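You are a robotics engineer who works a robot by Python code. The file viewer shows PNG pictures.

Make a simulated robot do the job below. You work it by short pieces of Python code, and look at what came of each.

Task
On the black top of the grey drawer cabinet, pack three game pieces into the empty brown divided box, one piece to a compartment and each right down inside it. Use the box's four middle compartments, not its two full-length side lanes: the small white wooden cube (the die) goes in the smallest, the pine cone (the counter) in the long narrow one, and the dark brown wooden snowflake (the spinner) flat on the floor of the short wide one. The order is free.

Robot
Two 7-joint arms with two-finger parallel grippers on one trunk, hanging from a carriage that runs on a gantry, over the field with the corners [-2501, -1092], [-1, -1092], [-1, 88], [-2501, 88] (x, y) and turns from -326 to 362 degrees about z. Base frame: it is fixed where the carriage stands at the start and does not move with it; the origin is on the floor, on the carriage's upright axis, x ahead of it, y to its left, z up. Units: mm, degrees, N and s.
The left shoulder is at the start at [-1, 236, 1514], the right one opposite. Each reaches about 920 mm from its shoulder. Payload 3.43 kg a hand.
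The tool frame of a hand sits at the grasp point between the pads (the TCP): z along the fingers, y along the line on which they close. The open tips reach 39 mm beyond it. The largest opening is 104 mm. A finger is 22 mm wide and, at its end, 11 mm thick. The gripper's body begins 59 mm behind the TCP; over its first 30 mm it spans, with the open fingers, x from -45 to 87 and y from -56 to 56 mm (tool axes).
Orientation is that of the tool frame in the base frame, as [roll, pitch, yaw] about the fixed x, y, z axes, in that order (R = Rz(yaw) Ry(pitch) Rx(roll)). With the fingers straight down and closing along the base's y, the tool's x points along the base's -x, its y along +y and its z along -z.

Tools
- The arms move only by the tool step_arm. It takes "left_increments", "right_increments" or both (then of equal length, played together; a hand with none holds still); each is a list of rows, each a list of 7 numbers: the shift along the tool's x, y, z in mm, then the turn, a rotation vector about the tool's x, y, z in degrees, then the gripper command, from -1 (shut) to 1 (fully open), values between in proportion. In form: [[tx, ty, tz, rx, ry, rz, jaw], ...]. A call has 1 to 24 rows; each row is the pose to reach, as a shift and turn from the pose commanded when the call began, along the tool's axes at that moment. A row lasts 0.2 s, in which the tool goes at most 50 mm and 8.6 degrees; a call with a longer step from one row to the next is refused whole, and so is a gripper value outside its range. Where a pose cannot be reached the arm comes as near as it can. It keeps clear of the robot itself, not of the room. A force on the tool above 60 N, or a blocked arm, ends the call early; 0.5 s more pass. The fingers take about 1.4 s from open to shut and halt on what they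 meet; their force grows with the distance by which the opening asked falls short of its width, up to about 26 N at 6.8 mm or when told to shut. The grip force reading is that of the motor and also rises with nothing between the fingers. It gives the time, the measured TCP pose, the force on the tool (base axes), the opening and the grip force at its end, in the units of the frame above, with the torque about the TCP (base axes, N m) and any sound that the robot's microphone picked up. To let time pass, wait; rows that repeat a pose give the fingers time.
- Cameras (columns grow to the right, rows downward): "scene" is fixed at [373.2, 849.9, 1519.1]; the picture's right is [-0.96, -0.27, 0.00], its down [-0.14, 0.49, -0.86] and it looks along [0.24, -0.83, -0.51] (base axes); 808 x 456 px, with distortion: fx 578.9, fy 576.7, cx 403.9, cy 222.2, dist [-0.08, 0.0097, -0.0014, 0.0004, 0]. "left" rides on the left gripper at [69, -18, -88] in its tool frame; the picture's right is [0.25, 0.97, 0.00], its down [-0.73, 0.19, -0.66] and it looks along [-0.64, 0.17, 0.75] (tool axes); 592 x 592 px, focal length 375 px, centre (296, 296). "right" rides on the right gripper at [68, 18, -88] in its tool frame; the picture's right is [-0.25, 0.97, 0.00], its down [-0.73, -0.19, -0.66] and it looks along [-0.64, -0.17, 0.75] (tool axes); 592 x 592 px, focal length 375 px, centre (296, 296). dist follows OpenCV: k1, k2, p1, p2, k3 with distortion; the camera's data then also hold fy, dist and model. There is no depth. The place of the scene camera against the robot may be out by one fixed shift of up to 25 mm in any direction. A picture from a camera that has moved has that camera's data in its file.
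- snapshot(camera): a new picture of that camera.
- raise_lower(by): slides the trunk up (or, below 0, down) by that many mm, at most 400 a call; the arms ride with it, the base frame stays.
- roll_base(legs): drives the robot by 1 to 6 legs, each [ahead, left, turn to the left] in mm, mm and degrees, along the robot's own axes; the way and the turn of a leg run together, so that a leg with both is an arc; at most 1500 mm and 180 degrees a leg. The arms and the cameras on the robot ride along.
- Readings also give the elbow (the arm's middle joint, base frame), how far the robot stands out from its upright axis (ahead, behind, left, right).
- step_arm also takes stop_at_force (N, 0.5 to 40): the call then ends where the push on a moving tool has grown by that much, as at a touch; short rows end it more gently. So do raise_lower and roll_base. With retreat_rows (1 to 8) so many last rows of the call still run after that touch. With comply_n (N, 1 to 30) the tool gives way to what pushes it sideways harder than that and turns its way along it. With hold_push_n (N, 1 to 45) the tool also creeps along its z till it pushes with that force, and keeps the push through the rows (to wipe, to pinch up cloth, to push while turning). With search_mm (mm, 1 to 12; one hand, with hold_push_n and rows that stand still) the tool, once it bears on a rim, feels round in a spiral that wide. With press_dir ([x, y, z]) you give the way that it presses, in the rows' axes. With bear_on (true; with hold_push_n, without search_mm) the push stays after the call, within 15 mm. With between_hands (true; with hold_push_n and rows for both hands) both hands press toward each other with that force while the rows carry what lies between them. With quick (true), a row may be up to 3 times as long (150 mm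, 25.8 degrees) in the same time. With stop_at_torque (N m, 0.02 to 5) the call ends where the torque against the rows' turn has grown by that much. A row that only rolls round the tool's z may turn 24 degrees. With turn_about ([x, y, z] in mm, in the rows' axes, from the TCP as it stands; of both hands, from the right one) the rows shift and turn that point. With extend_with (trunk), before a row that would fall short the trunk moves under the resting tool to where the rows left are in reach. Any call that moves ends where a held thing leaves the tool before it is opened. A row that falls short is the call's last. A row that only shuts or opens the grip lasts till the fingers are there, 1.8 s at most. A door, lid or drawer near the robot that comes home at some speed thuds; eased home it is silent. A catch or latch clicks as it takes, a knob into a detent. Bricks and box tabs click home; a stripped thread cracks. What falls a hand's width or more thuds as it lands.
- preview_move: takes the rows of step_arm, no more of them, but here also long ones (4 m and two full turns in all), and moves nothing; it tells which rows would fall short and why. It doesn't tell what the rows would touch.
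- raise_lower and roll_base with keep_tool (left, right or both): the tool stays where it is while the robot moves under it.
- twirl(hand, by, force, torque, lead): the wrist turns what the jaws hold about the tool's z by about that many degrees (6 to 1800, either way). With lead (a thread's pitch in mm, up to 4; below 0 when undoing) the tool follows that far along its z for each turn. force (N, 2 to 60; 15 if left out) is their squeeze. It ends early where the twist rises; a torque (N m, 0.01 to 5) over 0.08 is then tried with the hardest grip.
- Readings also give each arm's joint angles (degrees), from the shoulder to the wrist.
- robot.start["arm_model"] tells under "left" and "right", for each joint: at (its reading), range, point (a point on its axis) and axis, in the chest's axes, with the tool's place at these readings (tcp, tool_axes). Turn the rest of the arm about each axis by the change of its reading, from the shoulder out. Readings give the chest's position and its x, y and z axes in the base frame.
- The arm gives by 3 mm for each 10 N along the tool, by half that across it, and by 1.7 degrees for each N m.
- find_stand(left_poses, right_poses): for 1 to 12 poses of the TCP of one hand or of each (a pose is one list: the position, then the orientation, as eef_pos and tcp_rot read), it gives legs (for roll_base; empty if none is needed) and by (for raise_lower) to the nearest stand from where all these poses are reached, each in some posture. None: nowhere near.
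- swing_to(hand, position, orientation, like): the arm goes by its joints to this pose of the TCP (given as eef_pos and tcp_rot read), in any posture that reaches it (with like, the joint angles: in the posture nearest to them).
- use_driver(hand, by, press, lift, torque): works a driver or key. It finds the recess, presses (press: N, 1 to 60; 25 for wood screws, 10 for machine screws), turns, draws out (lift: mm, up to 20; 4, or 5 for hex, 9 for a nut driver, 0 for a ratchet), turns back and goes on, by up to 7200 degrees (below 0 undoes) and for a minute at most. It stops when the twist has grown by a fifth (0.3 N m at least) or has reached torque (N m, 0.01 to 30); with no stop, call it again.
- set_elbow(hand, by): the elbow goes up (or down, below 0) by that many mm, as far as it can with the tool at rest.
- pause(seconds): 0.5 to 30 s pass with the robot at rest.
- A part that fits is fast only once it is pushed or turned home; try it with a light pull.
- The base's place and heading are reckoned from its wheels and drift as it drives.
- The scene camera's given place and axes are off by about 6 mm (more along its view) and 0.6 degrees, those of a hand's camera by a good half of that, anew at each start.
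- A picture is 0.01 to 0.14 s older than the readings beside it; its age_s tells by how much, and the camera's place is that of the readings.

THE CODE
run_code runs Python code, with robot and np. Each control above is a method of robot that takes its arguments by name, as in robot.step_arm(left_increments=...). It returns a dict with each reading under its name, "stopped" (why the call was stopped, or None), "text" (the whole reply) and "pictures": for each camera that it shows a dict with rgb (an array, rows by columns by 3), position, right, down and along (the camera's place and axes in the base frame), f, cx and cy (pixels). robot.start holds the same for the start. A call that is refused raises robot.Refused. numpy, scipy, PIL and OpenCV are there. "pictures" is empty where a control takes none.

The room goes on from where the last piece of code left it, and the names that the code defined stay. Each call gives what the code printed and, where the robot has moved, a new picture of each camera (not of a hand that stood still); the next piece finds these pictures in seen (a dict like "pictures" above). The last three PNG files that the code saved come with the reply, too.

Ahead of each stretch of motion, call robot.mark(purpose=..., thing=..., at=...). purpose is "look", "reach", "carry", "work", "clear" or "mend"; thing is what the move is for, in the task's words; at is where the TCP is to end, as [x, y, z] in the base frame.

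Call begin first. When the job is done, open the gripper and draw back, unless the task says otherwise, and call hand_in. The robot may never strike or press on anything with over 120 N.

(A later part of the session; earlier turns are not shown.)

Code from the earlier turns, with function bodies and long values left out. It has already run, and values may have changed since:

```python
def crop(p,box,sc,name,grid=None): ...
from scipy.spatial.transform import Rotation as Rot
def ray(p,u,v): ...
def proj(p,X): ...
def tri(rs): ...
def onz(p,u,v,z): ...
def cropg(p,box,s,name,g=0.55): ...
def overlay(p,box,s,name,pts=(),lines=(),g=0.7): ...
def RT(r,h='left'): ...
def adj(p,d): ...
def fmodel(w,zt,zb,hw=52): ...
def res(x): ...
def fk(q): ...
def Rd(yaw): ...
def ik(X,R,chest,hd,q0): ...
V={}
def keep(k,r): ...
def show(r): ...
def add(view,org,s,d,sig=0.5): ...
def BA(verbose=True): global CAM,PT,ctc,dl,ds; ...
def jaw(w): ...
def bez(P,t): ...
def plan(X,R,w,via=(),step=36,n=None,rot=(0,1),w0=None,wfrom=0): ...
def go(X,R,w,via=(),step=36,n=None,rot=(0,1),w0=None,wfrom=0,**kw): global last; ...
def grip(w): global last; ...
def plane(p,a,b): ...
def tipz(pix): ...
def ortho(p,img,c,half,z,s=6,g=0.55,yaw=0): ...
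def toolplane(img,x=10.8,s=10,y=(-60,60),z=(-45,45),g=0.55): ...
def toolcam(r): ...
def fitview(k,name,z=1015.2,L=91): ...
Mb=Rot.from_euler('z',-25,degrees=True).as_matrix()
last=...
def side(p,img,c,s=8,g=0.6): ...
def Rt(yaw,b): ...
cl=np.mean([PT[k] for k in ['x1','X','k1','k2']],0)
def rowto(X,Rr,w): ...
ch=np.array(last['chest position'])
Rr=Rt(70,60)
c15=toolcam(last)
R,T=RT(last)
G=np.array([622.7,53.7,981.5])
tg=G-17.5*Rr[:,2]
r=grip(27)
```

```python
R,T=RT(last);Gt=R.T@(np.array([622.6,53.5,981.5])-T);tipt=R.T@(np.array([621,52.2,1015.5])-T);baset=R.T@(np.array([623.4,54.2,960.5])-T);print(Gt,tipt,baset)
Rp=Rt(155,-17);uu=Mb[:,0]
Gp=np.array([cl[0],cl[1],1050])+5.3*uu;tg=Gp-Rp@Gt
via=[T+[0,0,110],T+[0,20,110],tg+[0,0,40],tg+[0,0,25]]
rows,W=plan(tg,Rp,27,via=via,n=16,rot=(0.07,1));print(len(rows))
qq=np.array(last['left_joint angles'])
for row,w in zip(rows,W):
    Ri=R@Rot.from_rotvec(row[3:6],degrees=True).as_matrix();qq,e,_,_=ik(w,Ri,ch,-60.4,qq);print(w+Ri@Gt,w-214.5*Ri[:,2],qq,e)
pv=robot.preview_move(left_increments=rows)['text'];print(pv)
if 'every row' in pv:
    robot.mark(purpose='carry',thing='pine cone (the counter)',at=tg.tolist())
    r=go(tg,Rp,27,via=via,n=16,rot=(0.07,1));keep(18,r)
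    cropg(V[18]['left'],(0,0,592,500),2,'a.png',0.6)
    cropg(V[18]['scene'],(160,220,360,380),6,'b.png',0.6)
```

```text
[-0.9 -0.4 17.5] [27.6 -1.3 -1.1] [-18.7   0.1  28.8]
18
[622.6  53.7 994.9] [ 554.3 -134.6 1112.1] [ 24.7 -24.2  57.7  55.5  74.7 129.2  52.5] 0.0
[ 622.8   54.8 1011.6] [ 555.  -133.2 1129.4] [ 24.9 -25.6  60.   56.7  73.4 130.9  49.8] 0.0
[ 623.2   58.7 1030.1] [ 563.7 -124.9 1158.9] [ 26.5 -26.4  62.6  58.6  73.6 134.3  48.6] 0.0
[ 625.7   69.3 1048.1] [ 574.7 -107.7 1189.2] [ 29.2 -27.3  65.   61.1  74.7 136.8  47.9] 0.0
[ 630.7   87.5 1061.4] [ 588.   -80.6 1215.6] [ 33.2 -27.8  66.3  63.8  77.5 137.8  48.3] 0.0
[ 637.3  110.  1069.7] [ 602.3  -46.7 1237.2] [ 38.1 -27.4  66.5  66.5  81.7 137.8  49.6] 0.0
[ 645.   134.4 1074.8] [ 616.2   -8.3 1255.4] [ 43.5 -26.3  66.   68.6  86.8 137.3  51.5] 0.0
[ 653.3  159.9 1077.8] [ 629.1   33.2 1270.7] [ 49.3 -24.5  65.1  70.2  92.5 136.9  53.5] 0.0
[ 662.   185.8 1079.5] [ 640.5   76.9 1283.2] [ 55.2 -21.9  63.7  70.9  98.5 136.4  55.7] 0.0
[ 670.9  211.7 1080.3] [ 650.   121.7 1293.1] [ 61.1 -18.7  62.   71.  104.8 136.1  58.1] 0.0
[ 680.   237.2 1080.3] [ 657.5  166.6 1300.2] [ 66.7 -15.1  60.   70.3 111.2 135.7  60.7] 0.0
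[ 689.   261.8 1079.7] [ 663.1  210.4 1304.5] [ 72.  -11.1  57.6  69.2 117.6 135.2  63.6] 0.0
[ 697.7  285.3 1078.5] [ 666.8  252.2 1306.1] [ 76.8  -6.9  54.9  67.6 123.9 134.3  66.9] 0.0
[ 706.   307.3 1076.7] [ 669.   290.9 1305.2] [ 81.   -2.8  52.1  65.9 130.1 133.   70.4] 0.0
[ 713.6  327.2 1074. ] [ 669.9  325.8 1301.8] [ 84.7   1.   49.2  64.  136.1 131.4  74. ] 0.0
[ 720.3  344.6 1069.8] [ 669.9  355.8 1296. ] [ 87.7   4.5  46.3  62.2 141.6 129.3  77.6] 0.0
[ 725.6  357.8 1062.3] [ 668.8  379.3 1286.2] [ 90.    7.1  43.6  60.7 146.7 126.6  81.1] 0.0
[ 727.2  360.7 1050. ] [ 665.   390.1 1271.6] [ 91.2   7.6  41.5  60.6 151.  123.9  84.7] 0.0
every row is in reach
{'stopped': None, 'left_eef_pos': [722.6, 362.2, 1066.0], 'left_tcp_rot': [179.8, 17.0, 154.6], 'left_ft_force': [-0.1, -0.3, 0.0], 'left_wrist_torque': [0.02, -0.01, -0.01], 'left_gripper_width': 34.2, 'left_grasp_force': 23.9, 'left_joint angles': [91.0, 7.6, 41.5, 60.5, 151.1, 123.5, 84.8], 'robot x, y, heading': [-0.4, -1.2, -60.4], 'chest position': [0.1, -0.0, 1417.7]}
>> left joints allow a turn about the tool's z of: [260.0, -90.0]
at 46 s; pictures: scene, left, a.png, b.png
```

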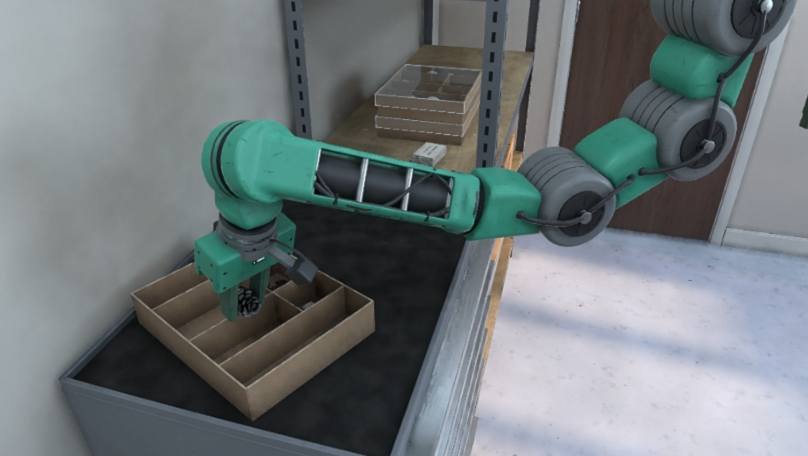

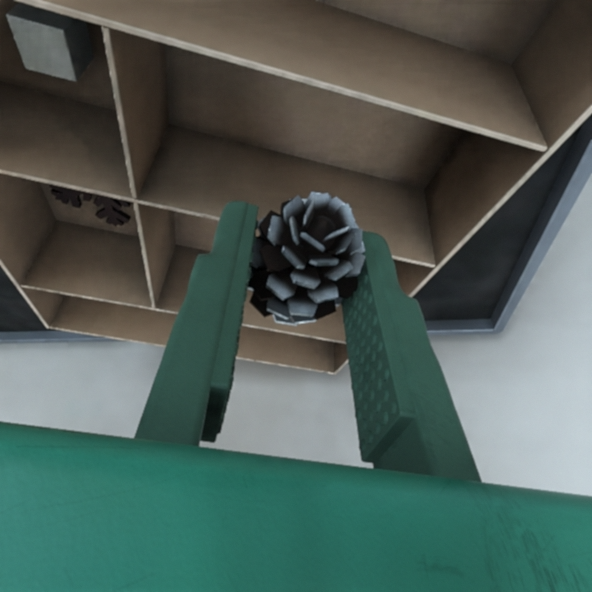

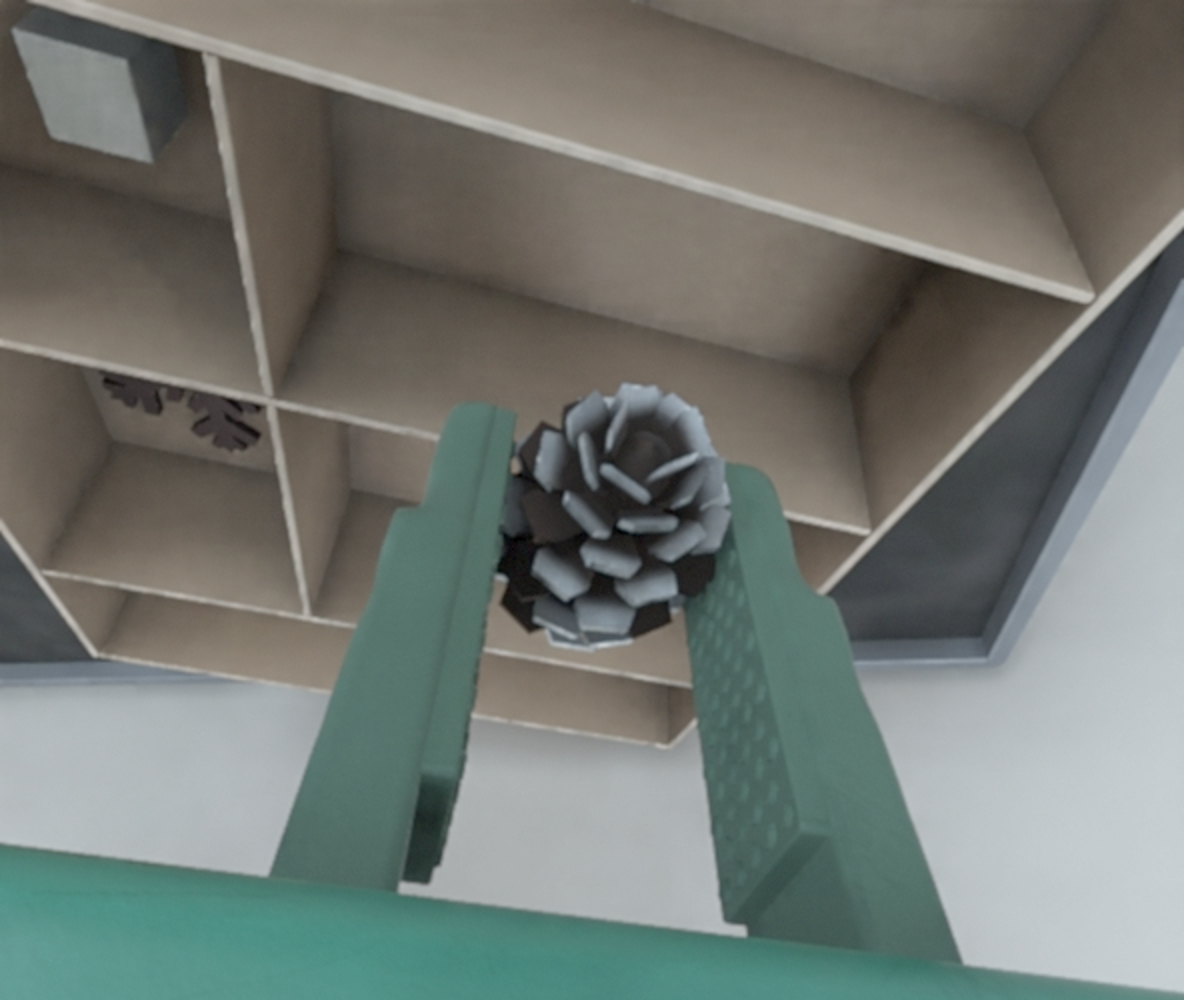

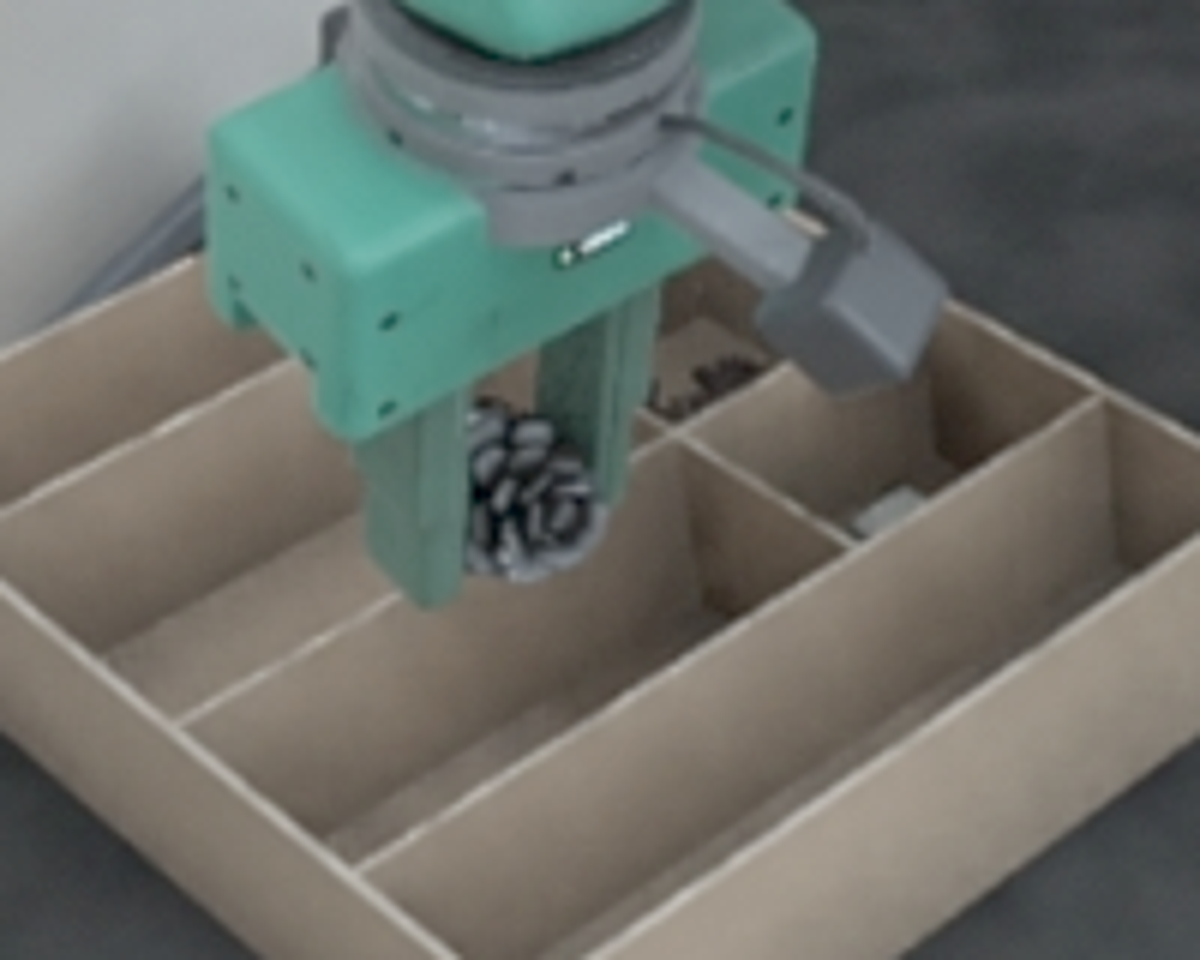

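```python
c18=toolcam(last);R,T=RT(last)
for k,(u,v) in dict(x1=(209,47),X=(269,401),k1=(1098,299),k2=(875,535)).items():
    X=onz(c18,u/2,v/2,1015.2);print(k,X,PT[k],Mb.T@(X-cl))
for k,p in dict(G=Gt,tip=tipt,base=baset).items(): print(k,Mb.T@(T+R@p-cl))
X,e=tri([ray(c18,650/2,447/2),ray(CAM['s'],160+572/6,220+517/6)]);print(Mb.T@(X-cl),e)
```

```text
x1 [ 665.   316.2 1015.2] [ 664.3  315.6 1015.6] [-32.2 -66.6   0.1]
X [ 724.5  288.3 1015.2] [ 723.6  287.6 1014.8] [ 33.4 -66.7   0.1]
k1 [ 722.1  440.1 1015.2] [ 721.1  438.4 1015. ] [-32.9  69.8   0.1]
k2 [ 782.8  412.5 1015.2] [ 780.6  410.1 1015.1] [33.8 70.5  0.1]
G [ 6.5 -0.9 34.4]
tip [-26.2  -1.7  43.9]
base [26.8 -0.5 28.8]
[-25.   -1.5  45.6] [0.4, 0.4]
at 46 s; pictures: none, as the robot has not moved
```

```python
d=Mb@np.array([-0.5,0,0])
robot.mark(purpose='carry',thing='pine cone (the counter)',at=[T[0]+d[0],T[1]+d[1],998])
rows=[[*(R.T@(d+[0,0,-z])),0,0,0,jaw(27)] for z in list(range(5,65,5))+[64,67,69,71,73]]
last=robot.step_arm(left_increments=rows,stop_at_force=3);show(last);keep(19,last)
R,T=RT(last);print('G',T+R@Gt,Mb.T@(T+R@Gt-cl))
```

```text
{'stopped': "stopped in row 17 (left hand): the force on the tool changed by as much as was asked; the commanded pose now lies on the row's line, as far along as the tool got", 'left_eef_pos': [723.0, 362.9, 995.1], 'left_tcp_rot': [179.8, 17.0, 154.5], 'left_ft_force': [-1.3, -0.1, 0.2], 'left_wrist_torque': [-0.02, -0.01, 0.03], 'left_gripper_width': 33.9, 'left_grasp_force': 23.5, 'left_joint angles': [91.0, 7.7, 34.6, 58.9, 157.6, 111.5, 89.3], 'robot x, y, heading': [-0.4, -1.2, -60.4], 'chest position': [0.1, -0.0, 1417.6]}
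>> left joints allow a turn about the tool's z of: [260.0, -80.0]
>> stopped in row 17 (left hand): the force on the tool changed by as much as was asked; the commanded pose now lies on the row's line, as far along as the tool got
G [728.3 360.  978.6] [  6.6  -0.1 -36.5]
at 50 s; pictures: scene, left
```

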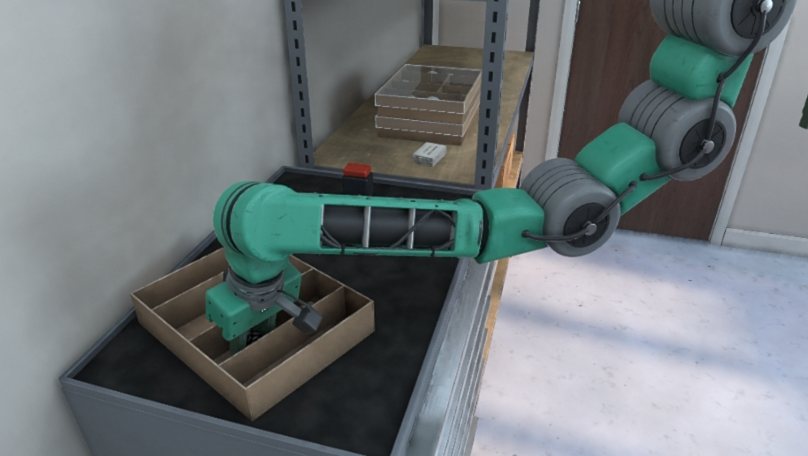

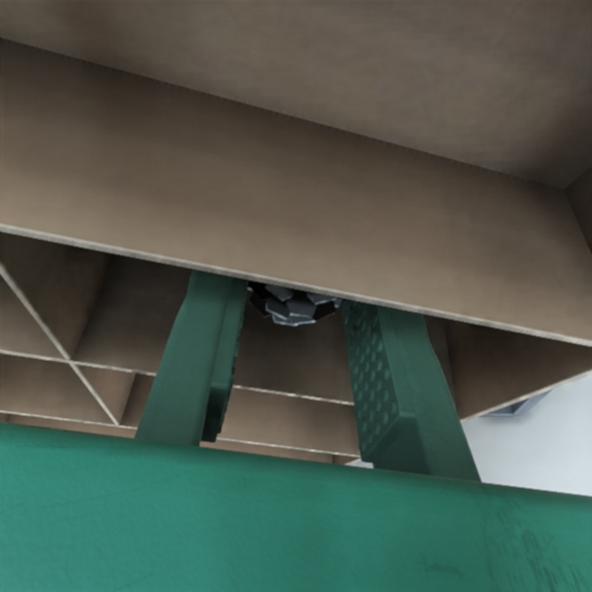

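```python
tg=T+np.array([-40,5,150])
robot.mark(purpose='clear',thing='pine cone (the counter)',at=tg.tolist())
last=robot.step_arm(left_increments=[[*(R.T@np.array([0,0,z])),0,0,0,jaw(w)] for z,w in [(0.3,40),(0.8,46),(1.6,50),(2.6,50)]]);show(last)
if last['left_gripper_width']>47:
    T=np.array(last['left_eef_pos'])
    r=go(tg,R,104,via=[T+[0,0,80],T+[0,0,110]],n=8,w0=50,wfrom=0.55);keep(20,r)
    cropg(V[20]['left'],(0,0,592,450),2,'a.png',0.6)
    cropg(V[20]['scene'],(120,215,390,425),5,'b.png',0.6)
```

```text
{'stopped': None, 'left_eef_pos': [721.4, 362.0, 997.9], 'left_tcp_rot': [179.8, 17.0, 154.5], 'left_ft_force': [-0.8, 0.2, 0.0], 'left_wrist_torque': [0.02, -0.02, -0.02], 'left_gripper_width': 49.9, 'left_grasp_force': 0.1, 'left_joint angles': [91.0, 7.7, 34.8, 59.0, 157.4, 111.8, 89.2], 'robot x, y, heading': [-0.4, -1.2, -60.4], 'chest position': [-0.0, -0.0, 1417.6]}
>> left joints allow a turn about the tool's z of: [260.0, -80.0]
{'stopped': None, 'left_eef_pos': [682.1, 367.0, 1145.3], 'left_tcp_rot': [179.7, 16.9, 154.7], 'left_ft_force': [-0.2, 0.8, 0.1], 'left_wrist_torque': [-0.02, 0.0, 0.0], 'left_gripper_width': 103.7, 'left_grasp_force': 0.1, 'left_joint angles': [93.8, 2.1, 53.0, 64.9, 139.5, 142.3, 72.1], 'robot x, y, heading': [-0.4, -1.2, -60.4], 'chest position': [-0.0, -0.0, 1417.6]}
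>> left joints allow a turn about the tool's z of: [250.0, -110.0]
at 54 s; pictures: scene, left, a.png, b.png
```

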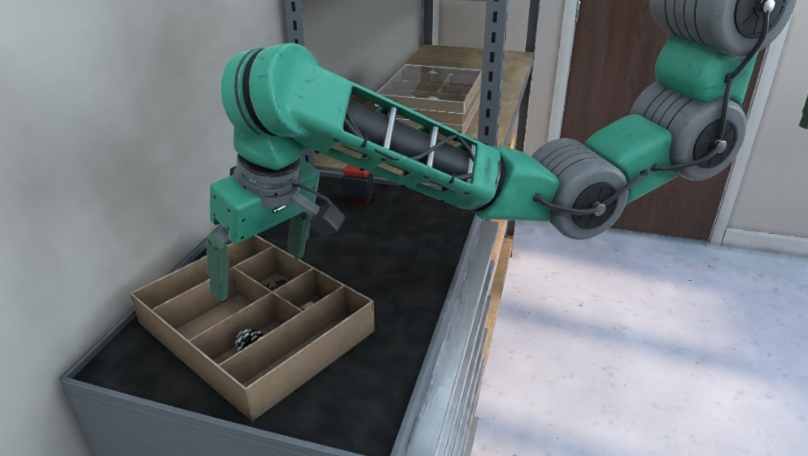

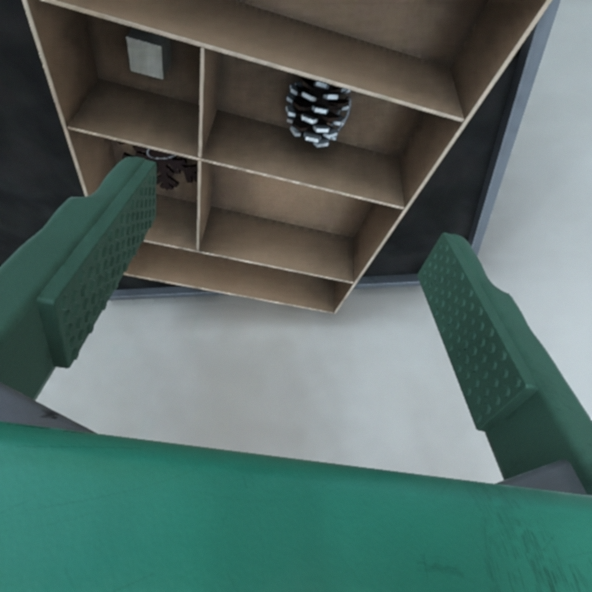

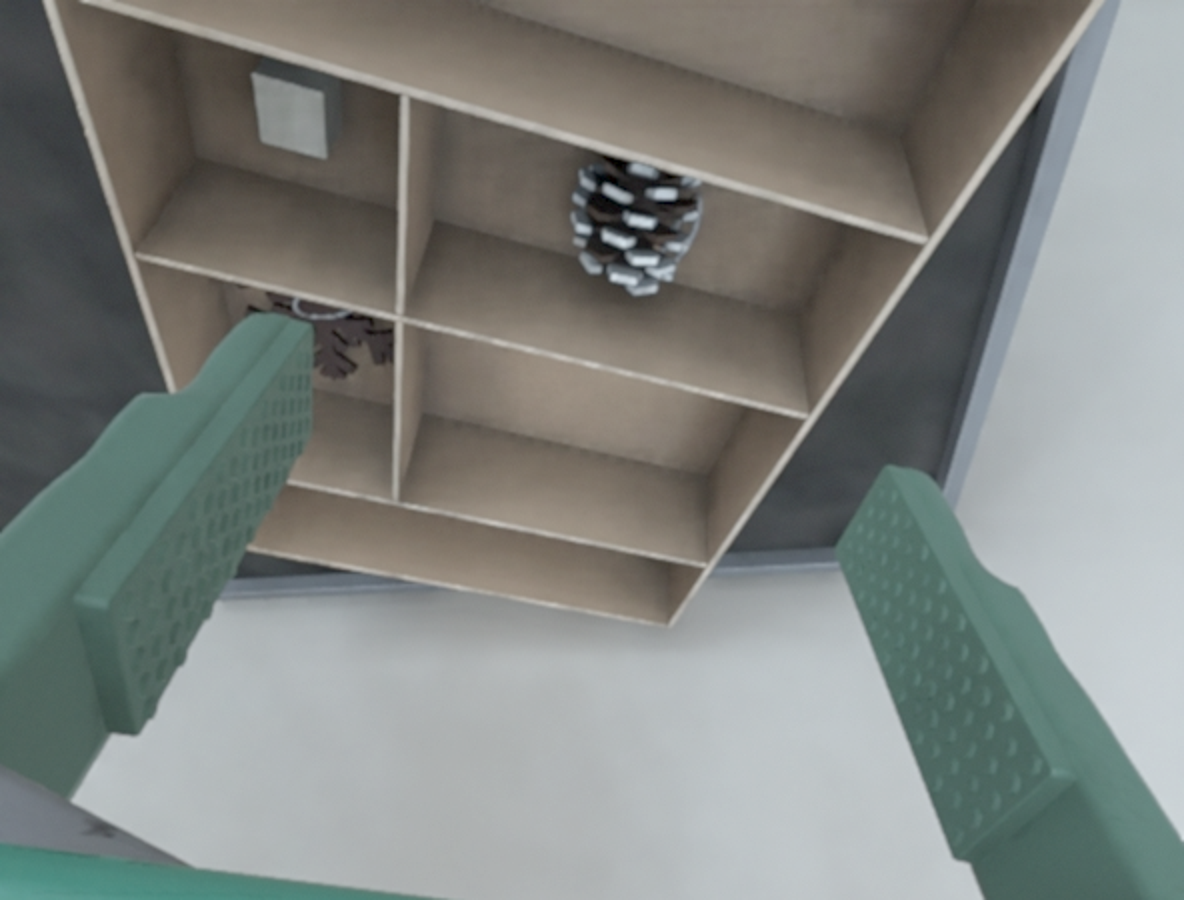

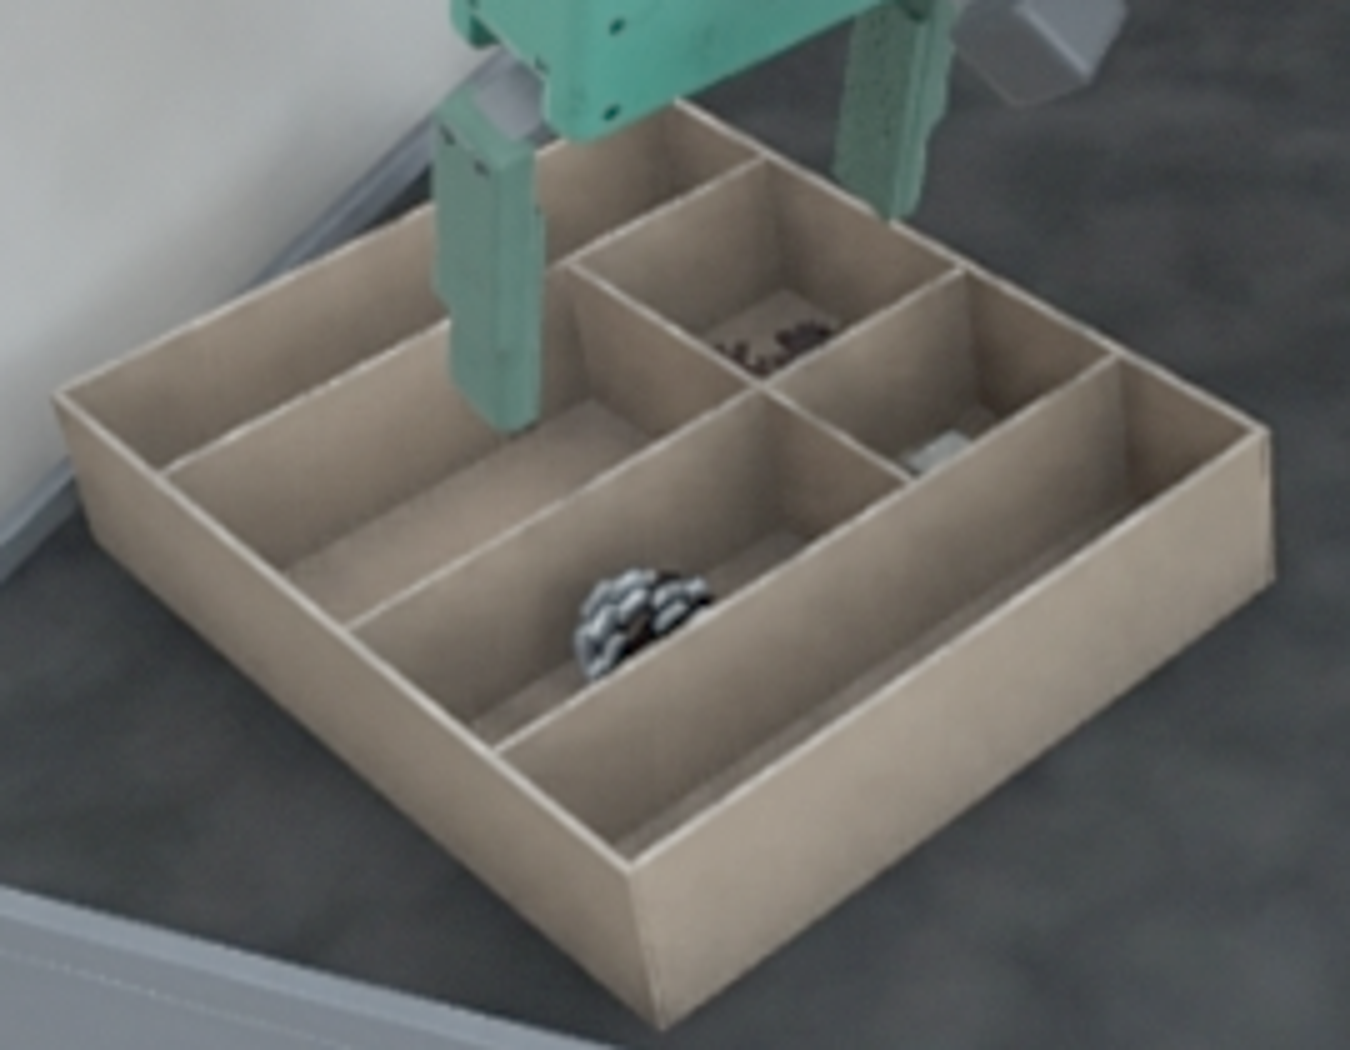

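Request:
hand_in()

```text
Handed in.
```

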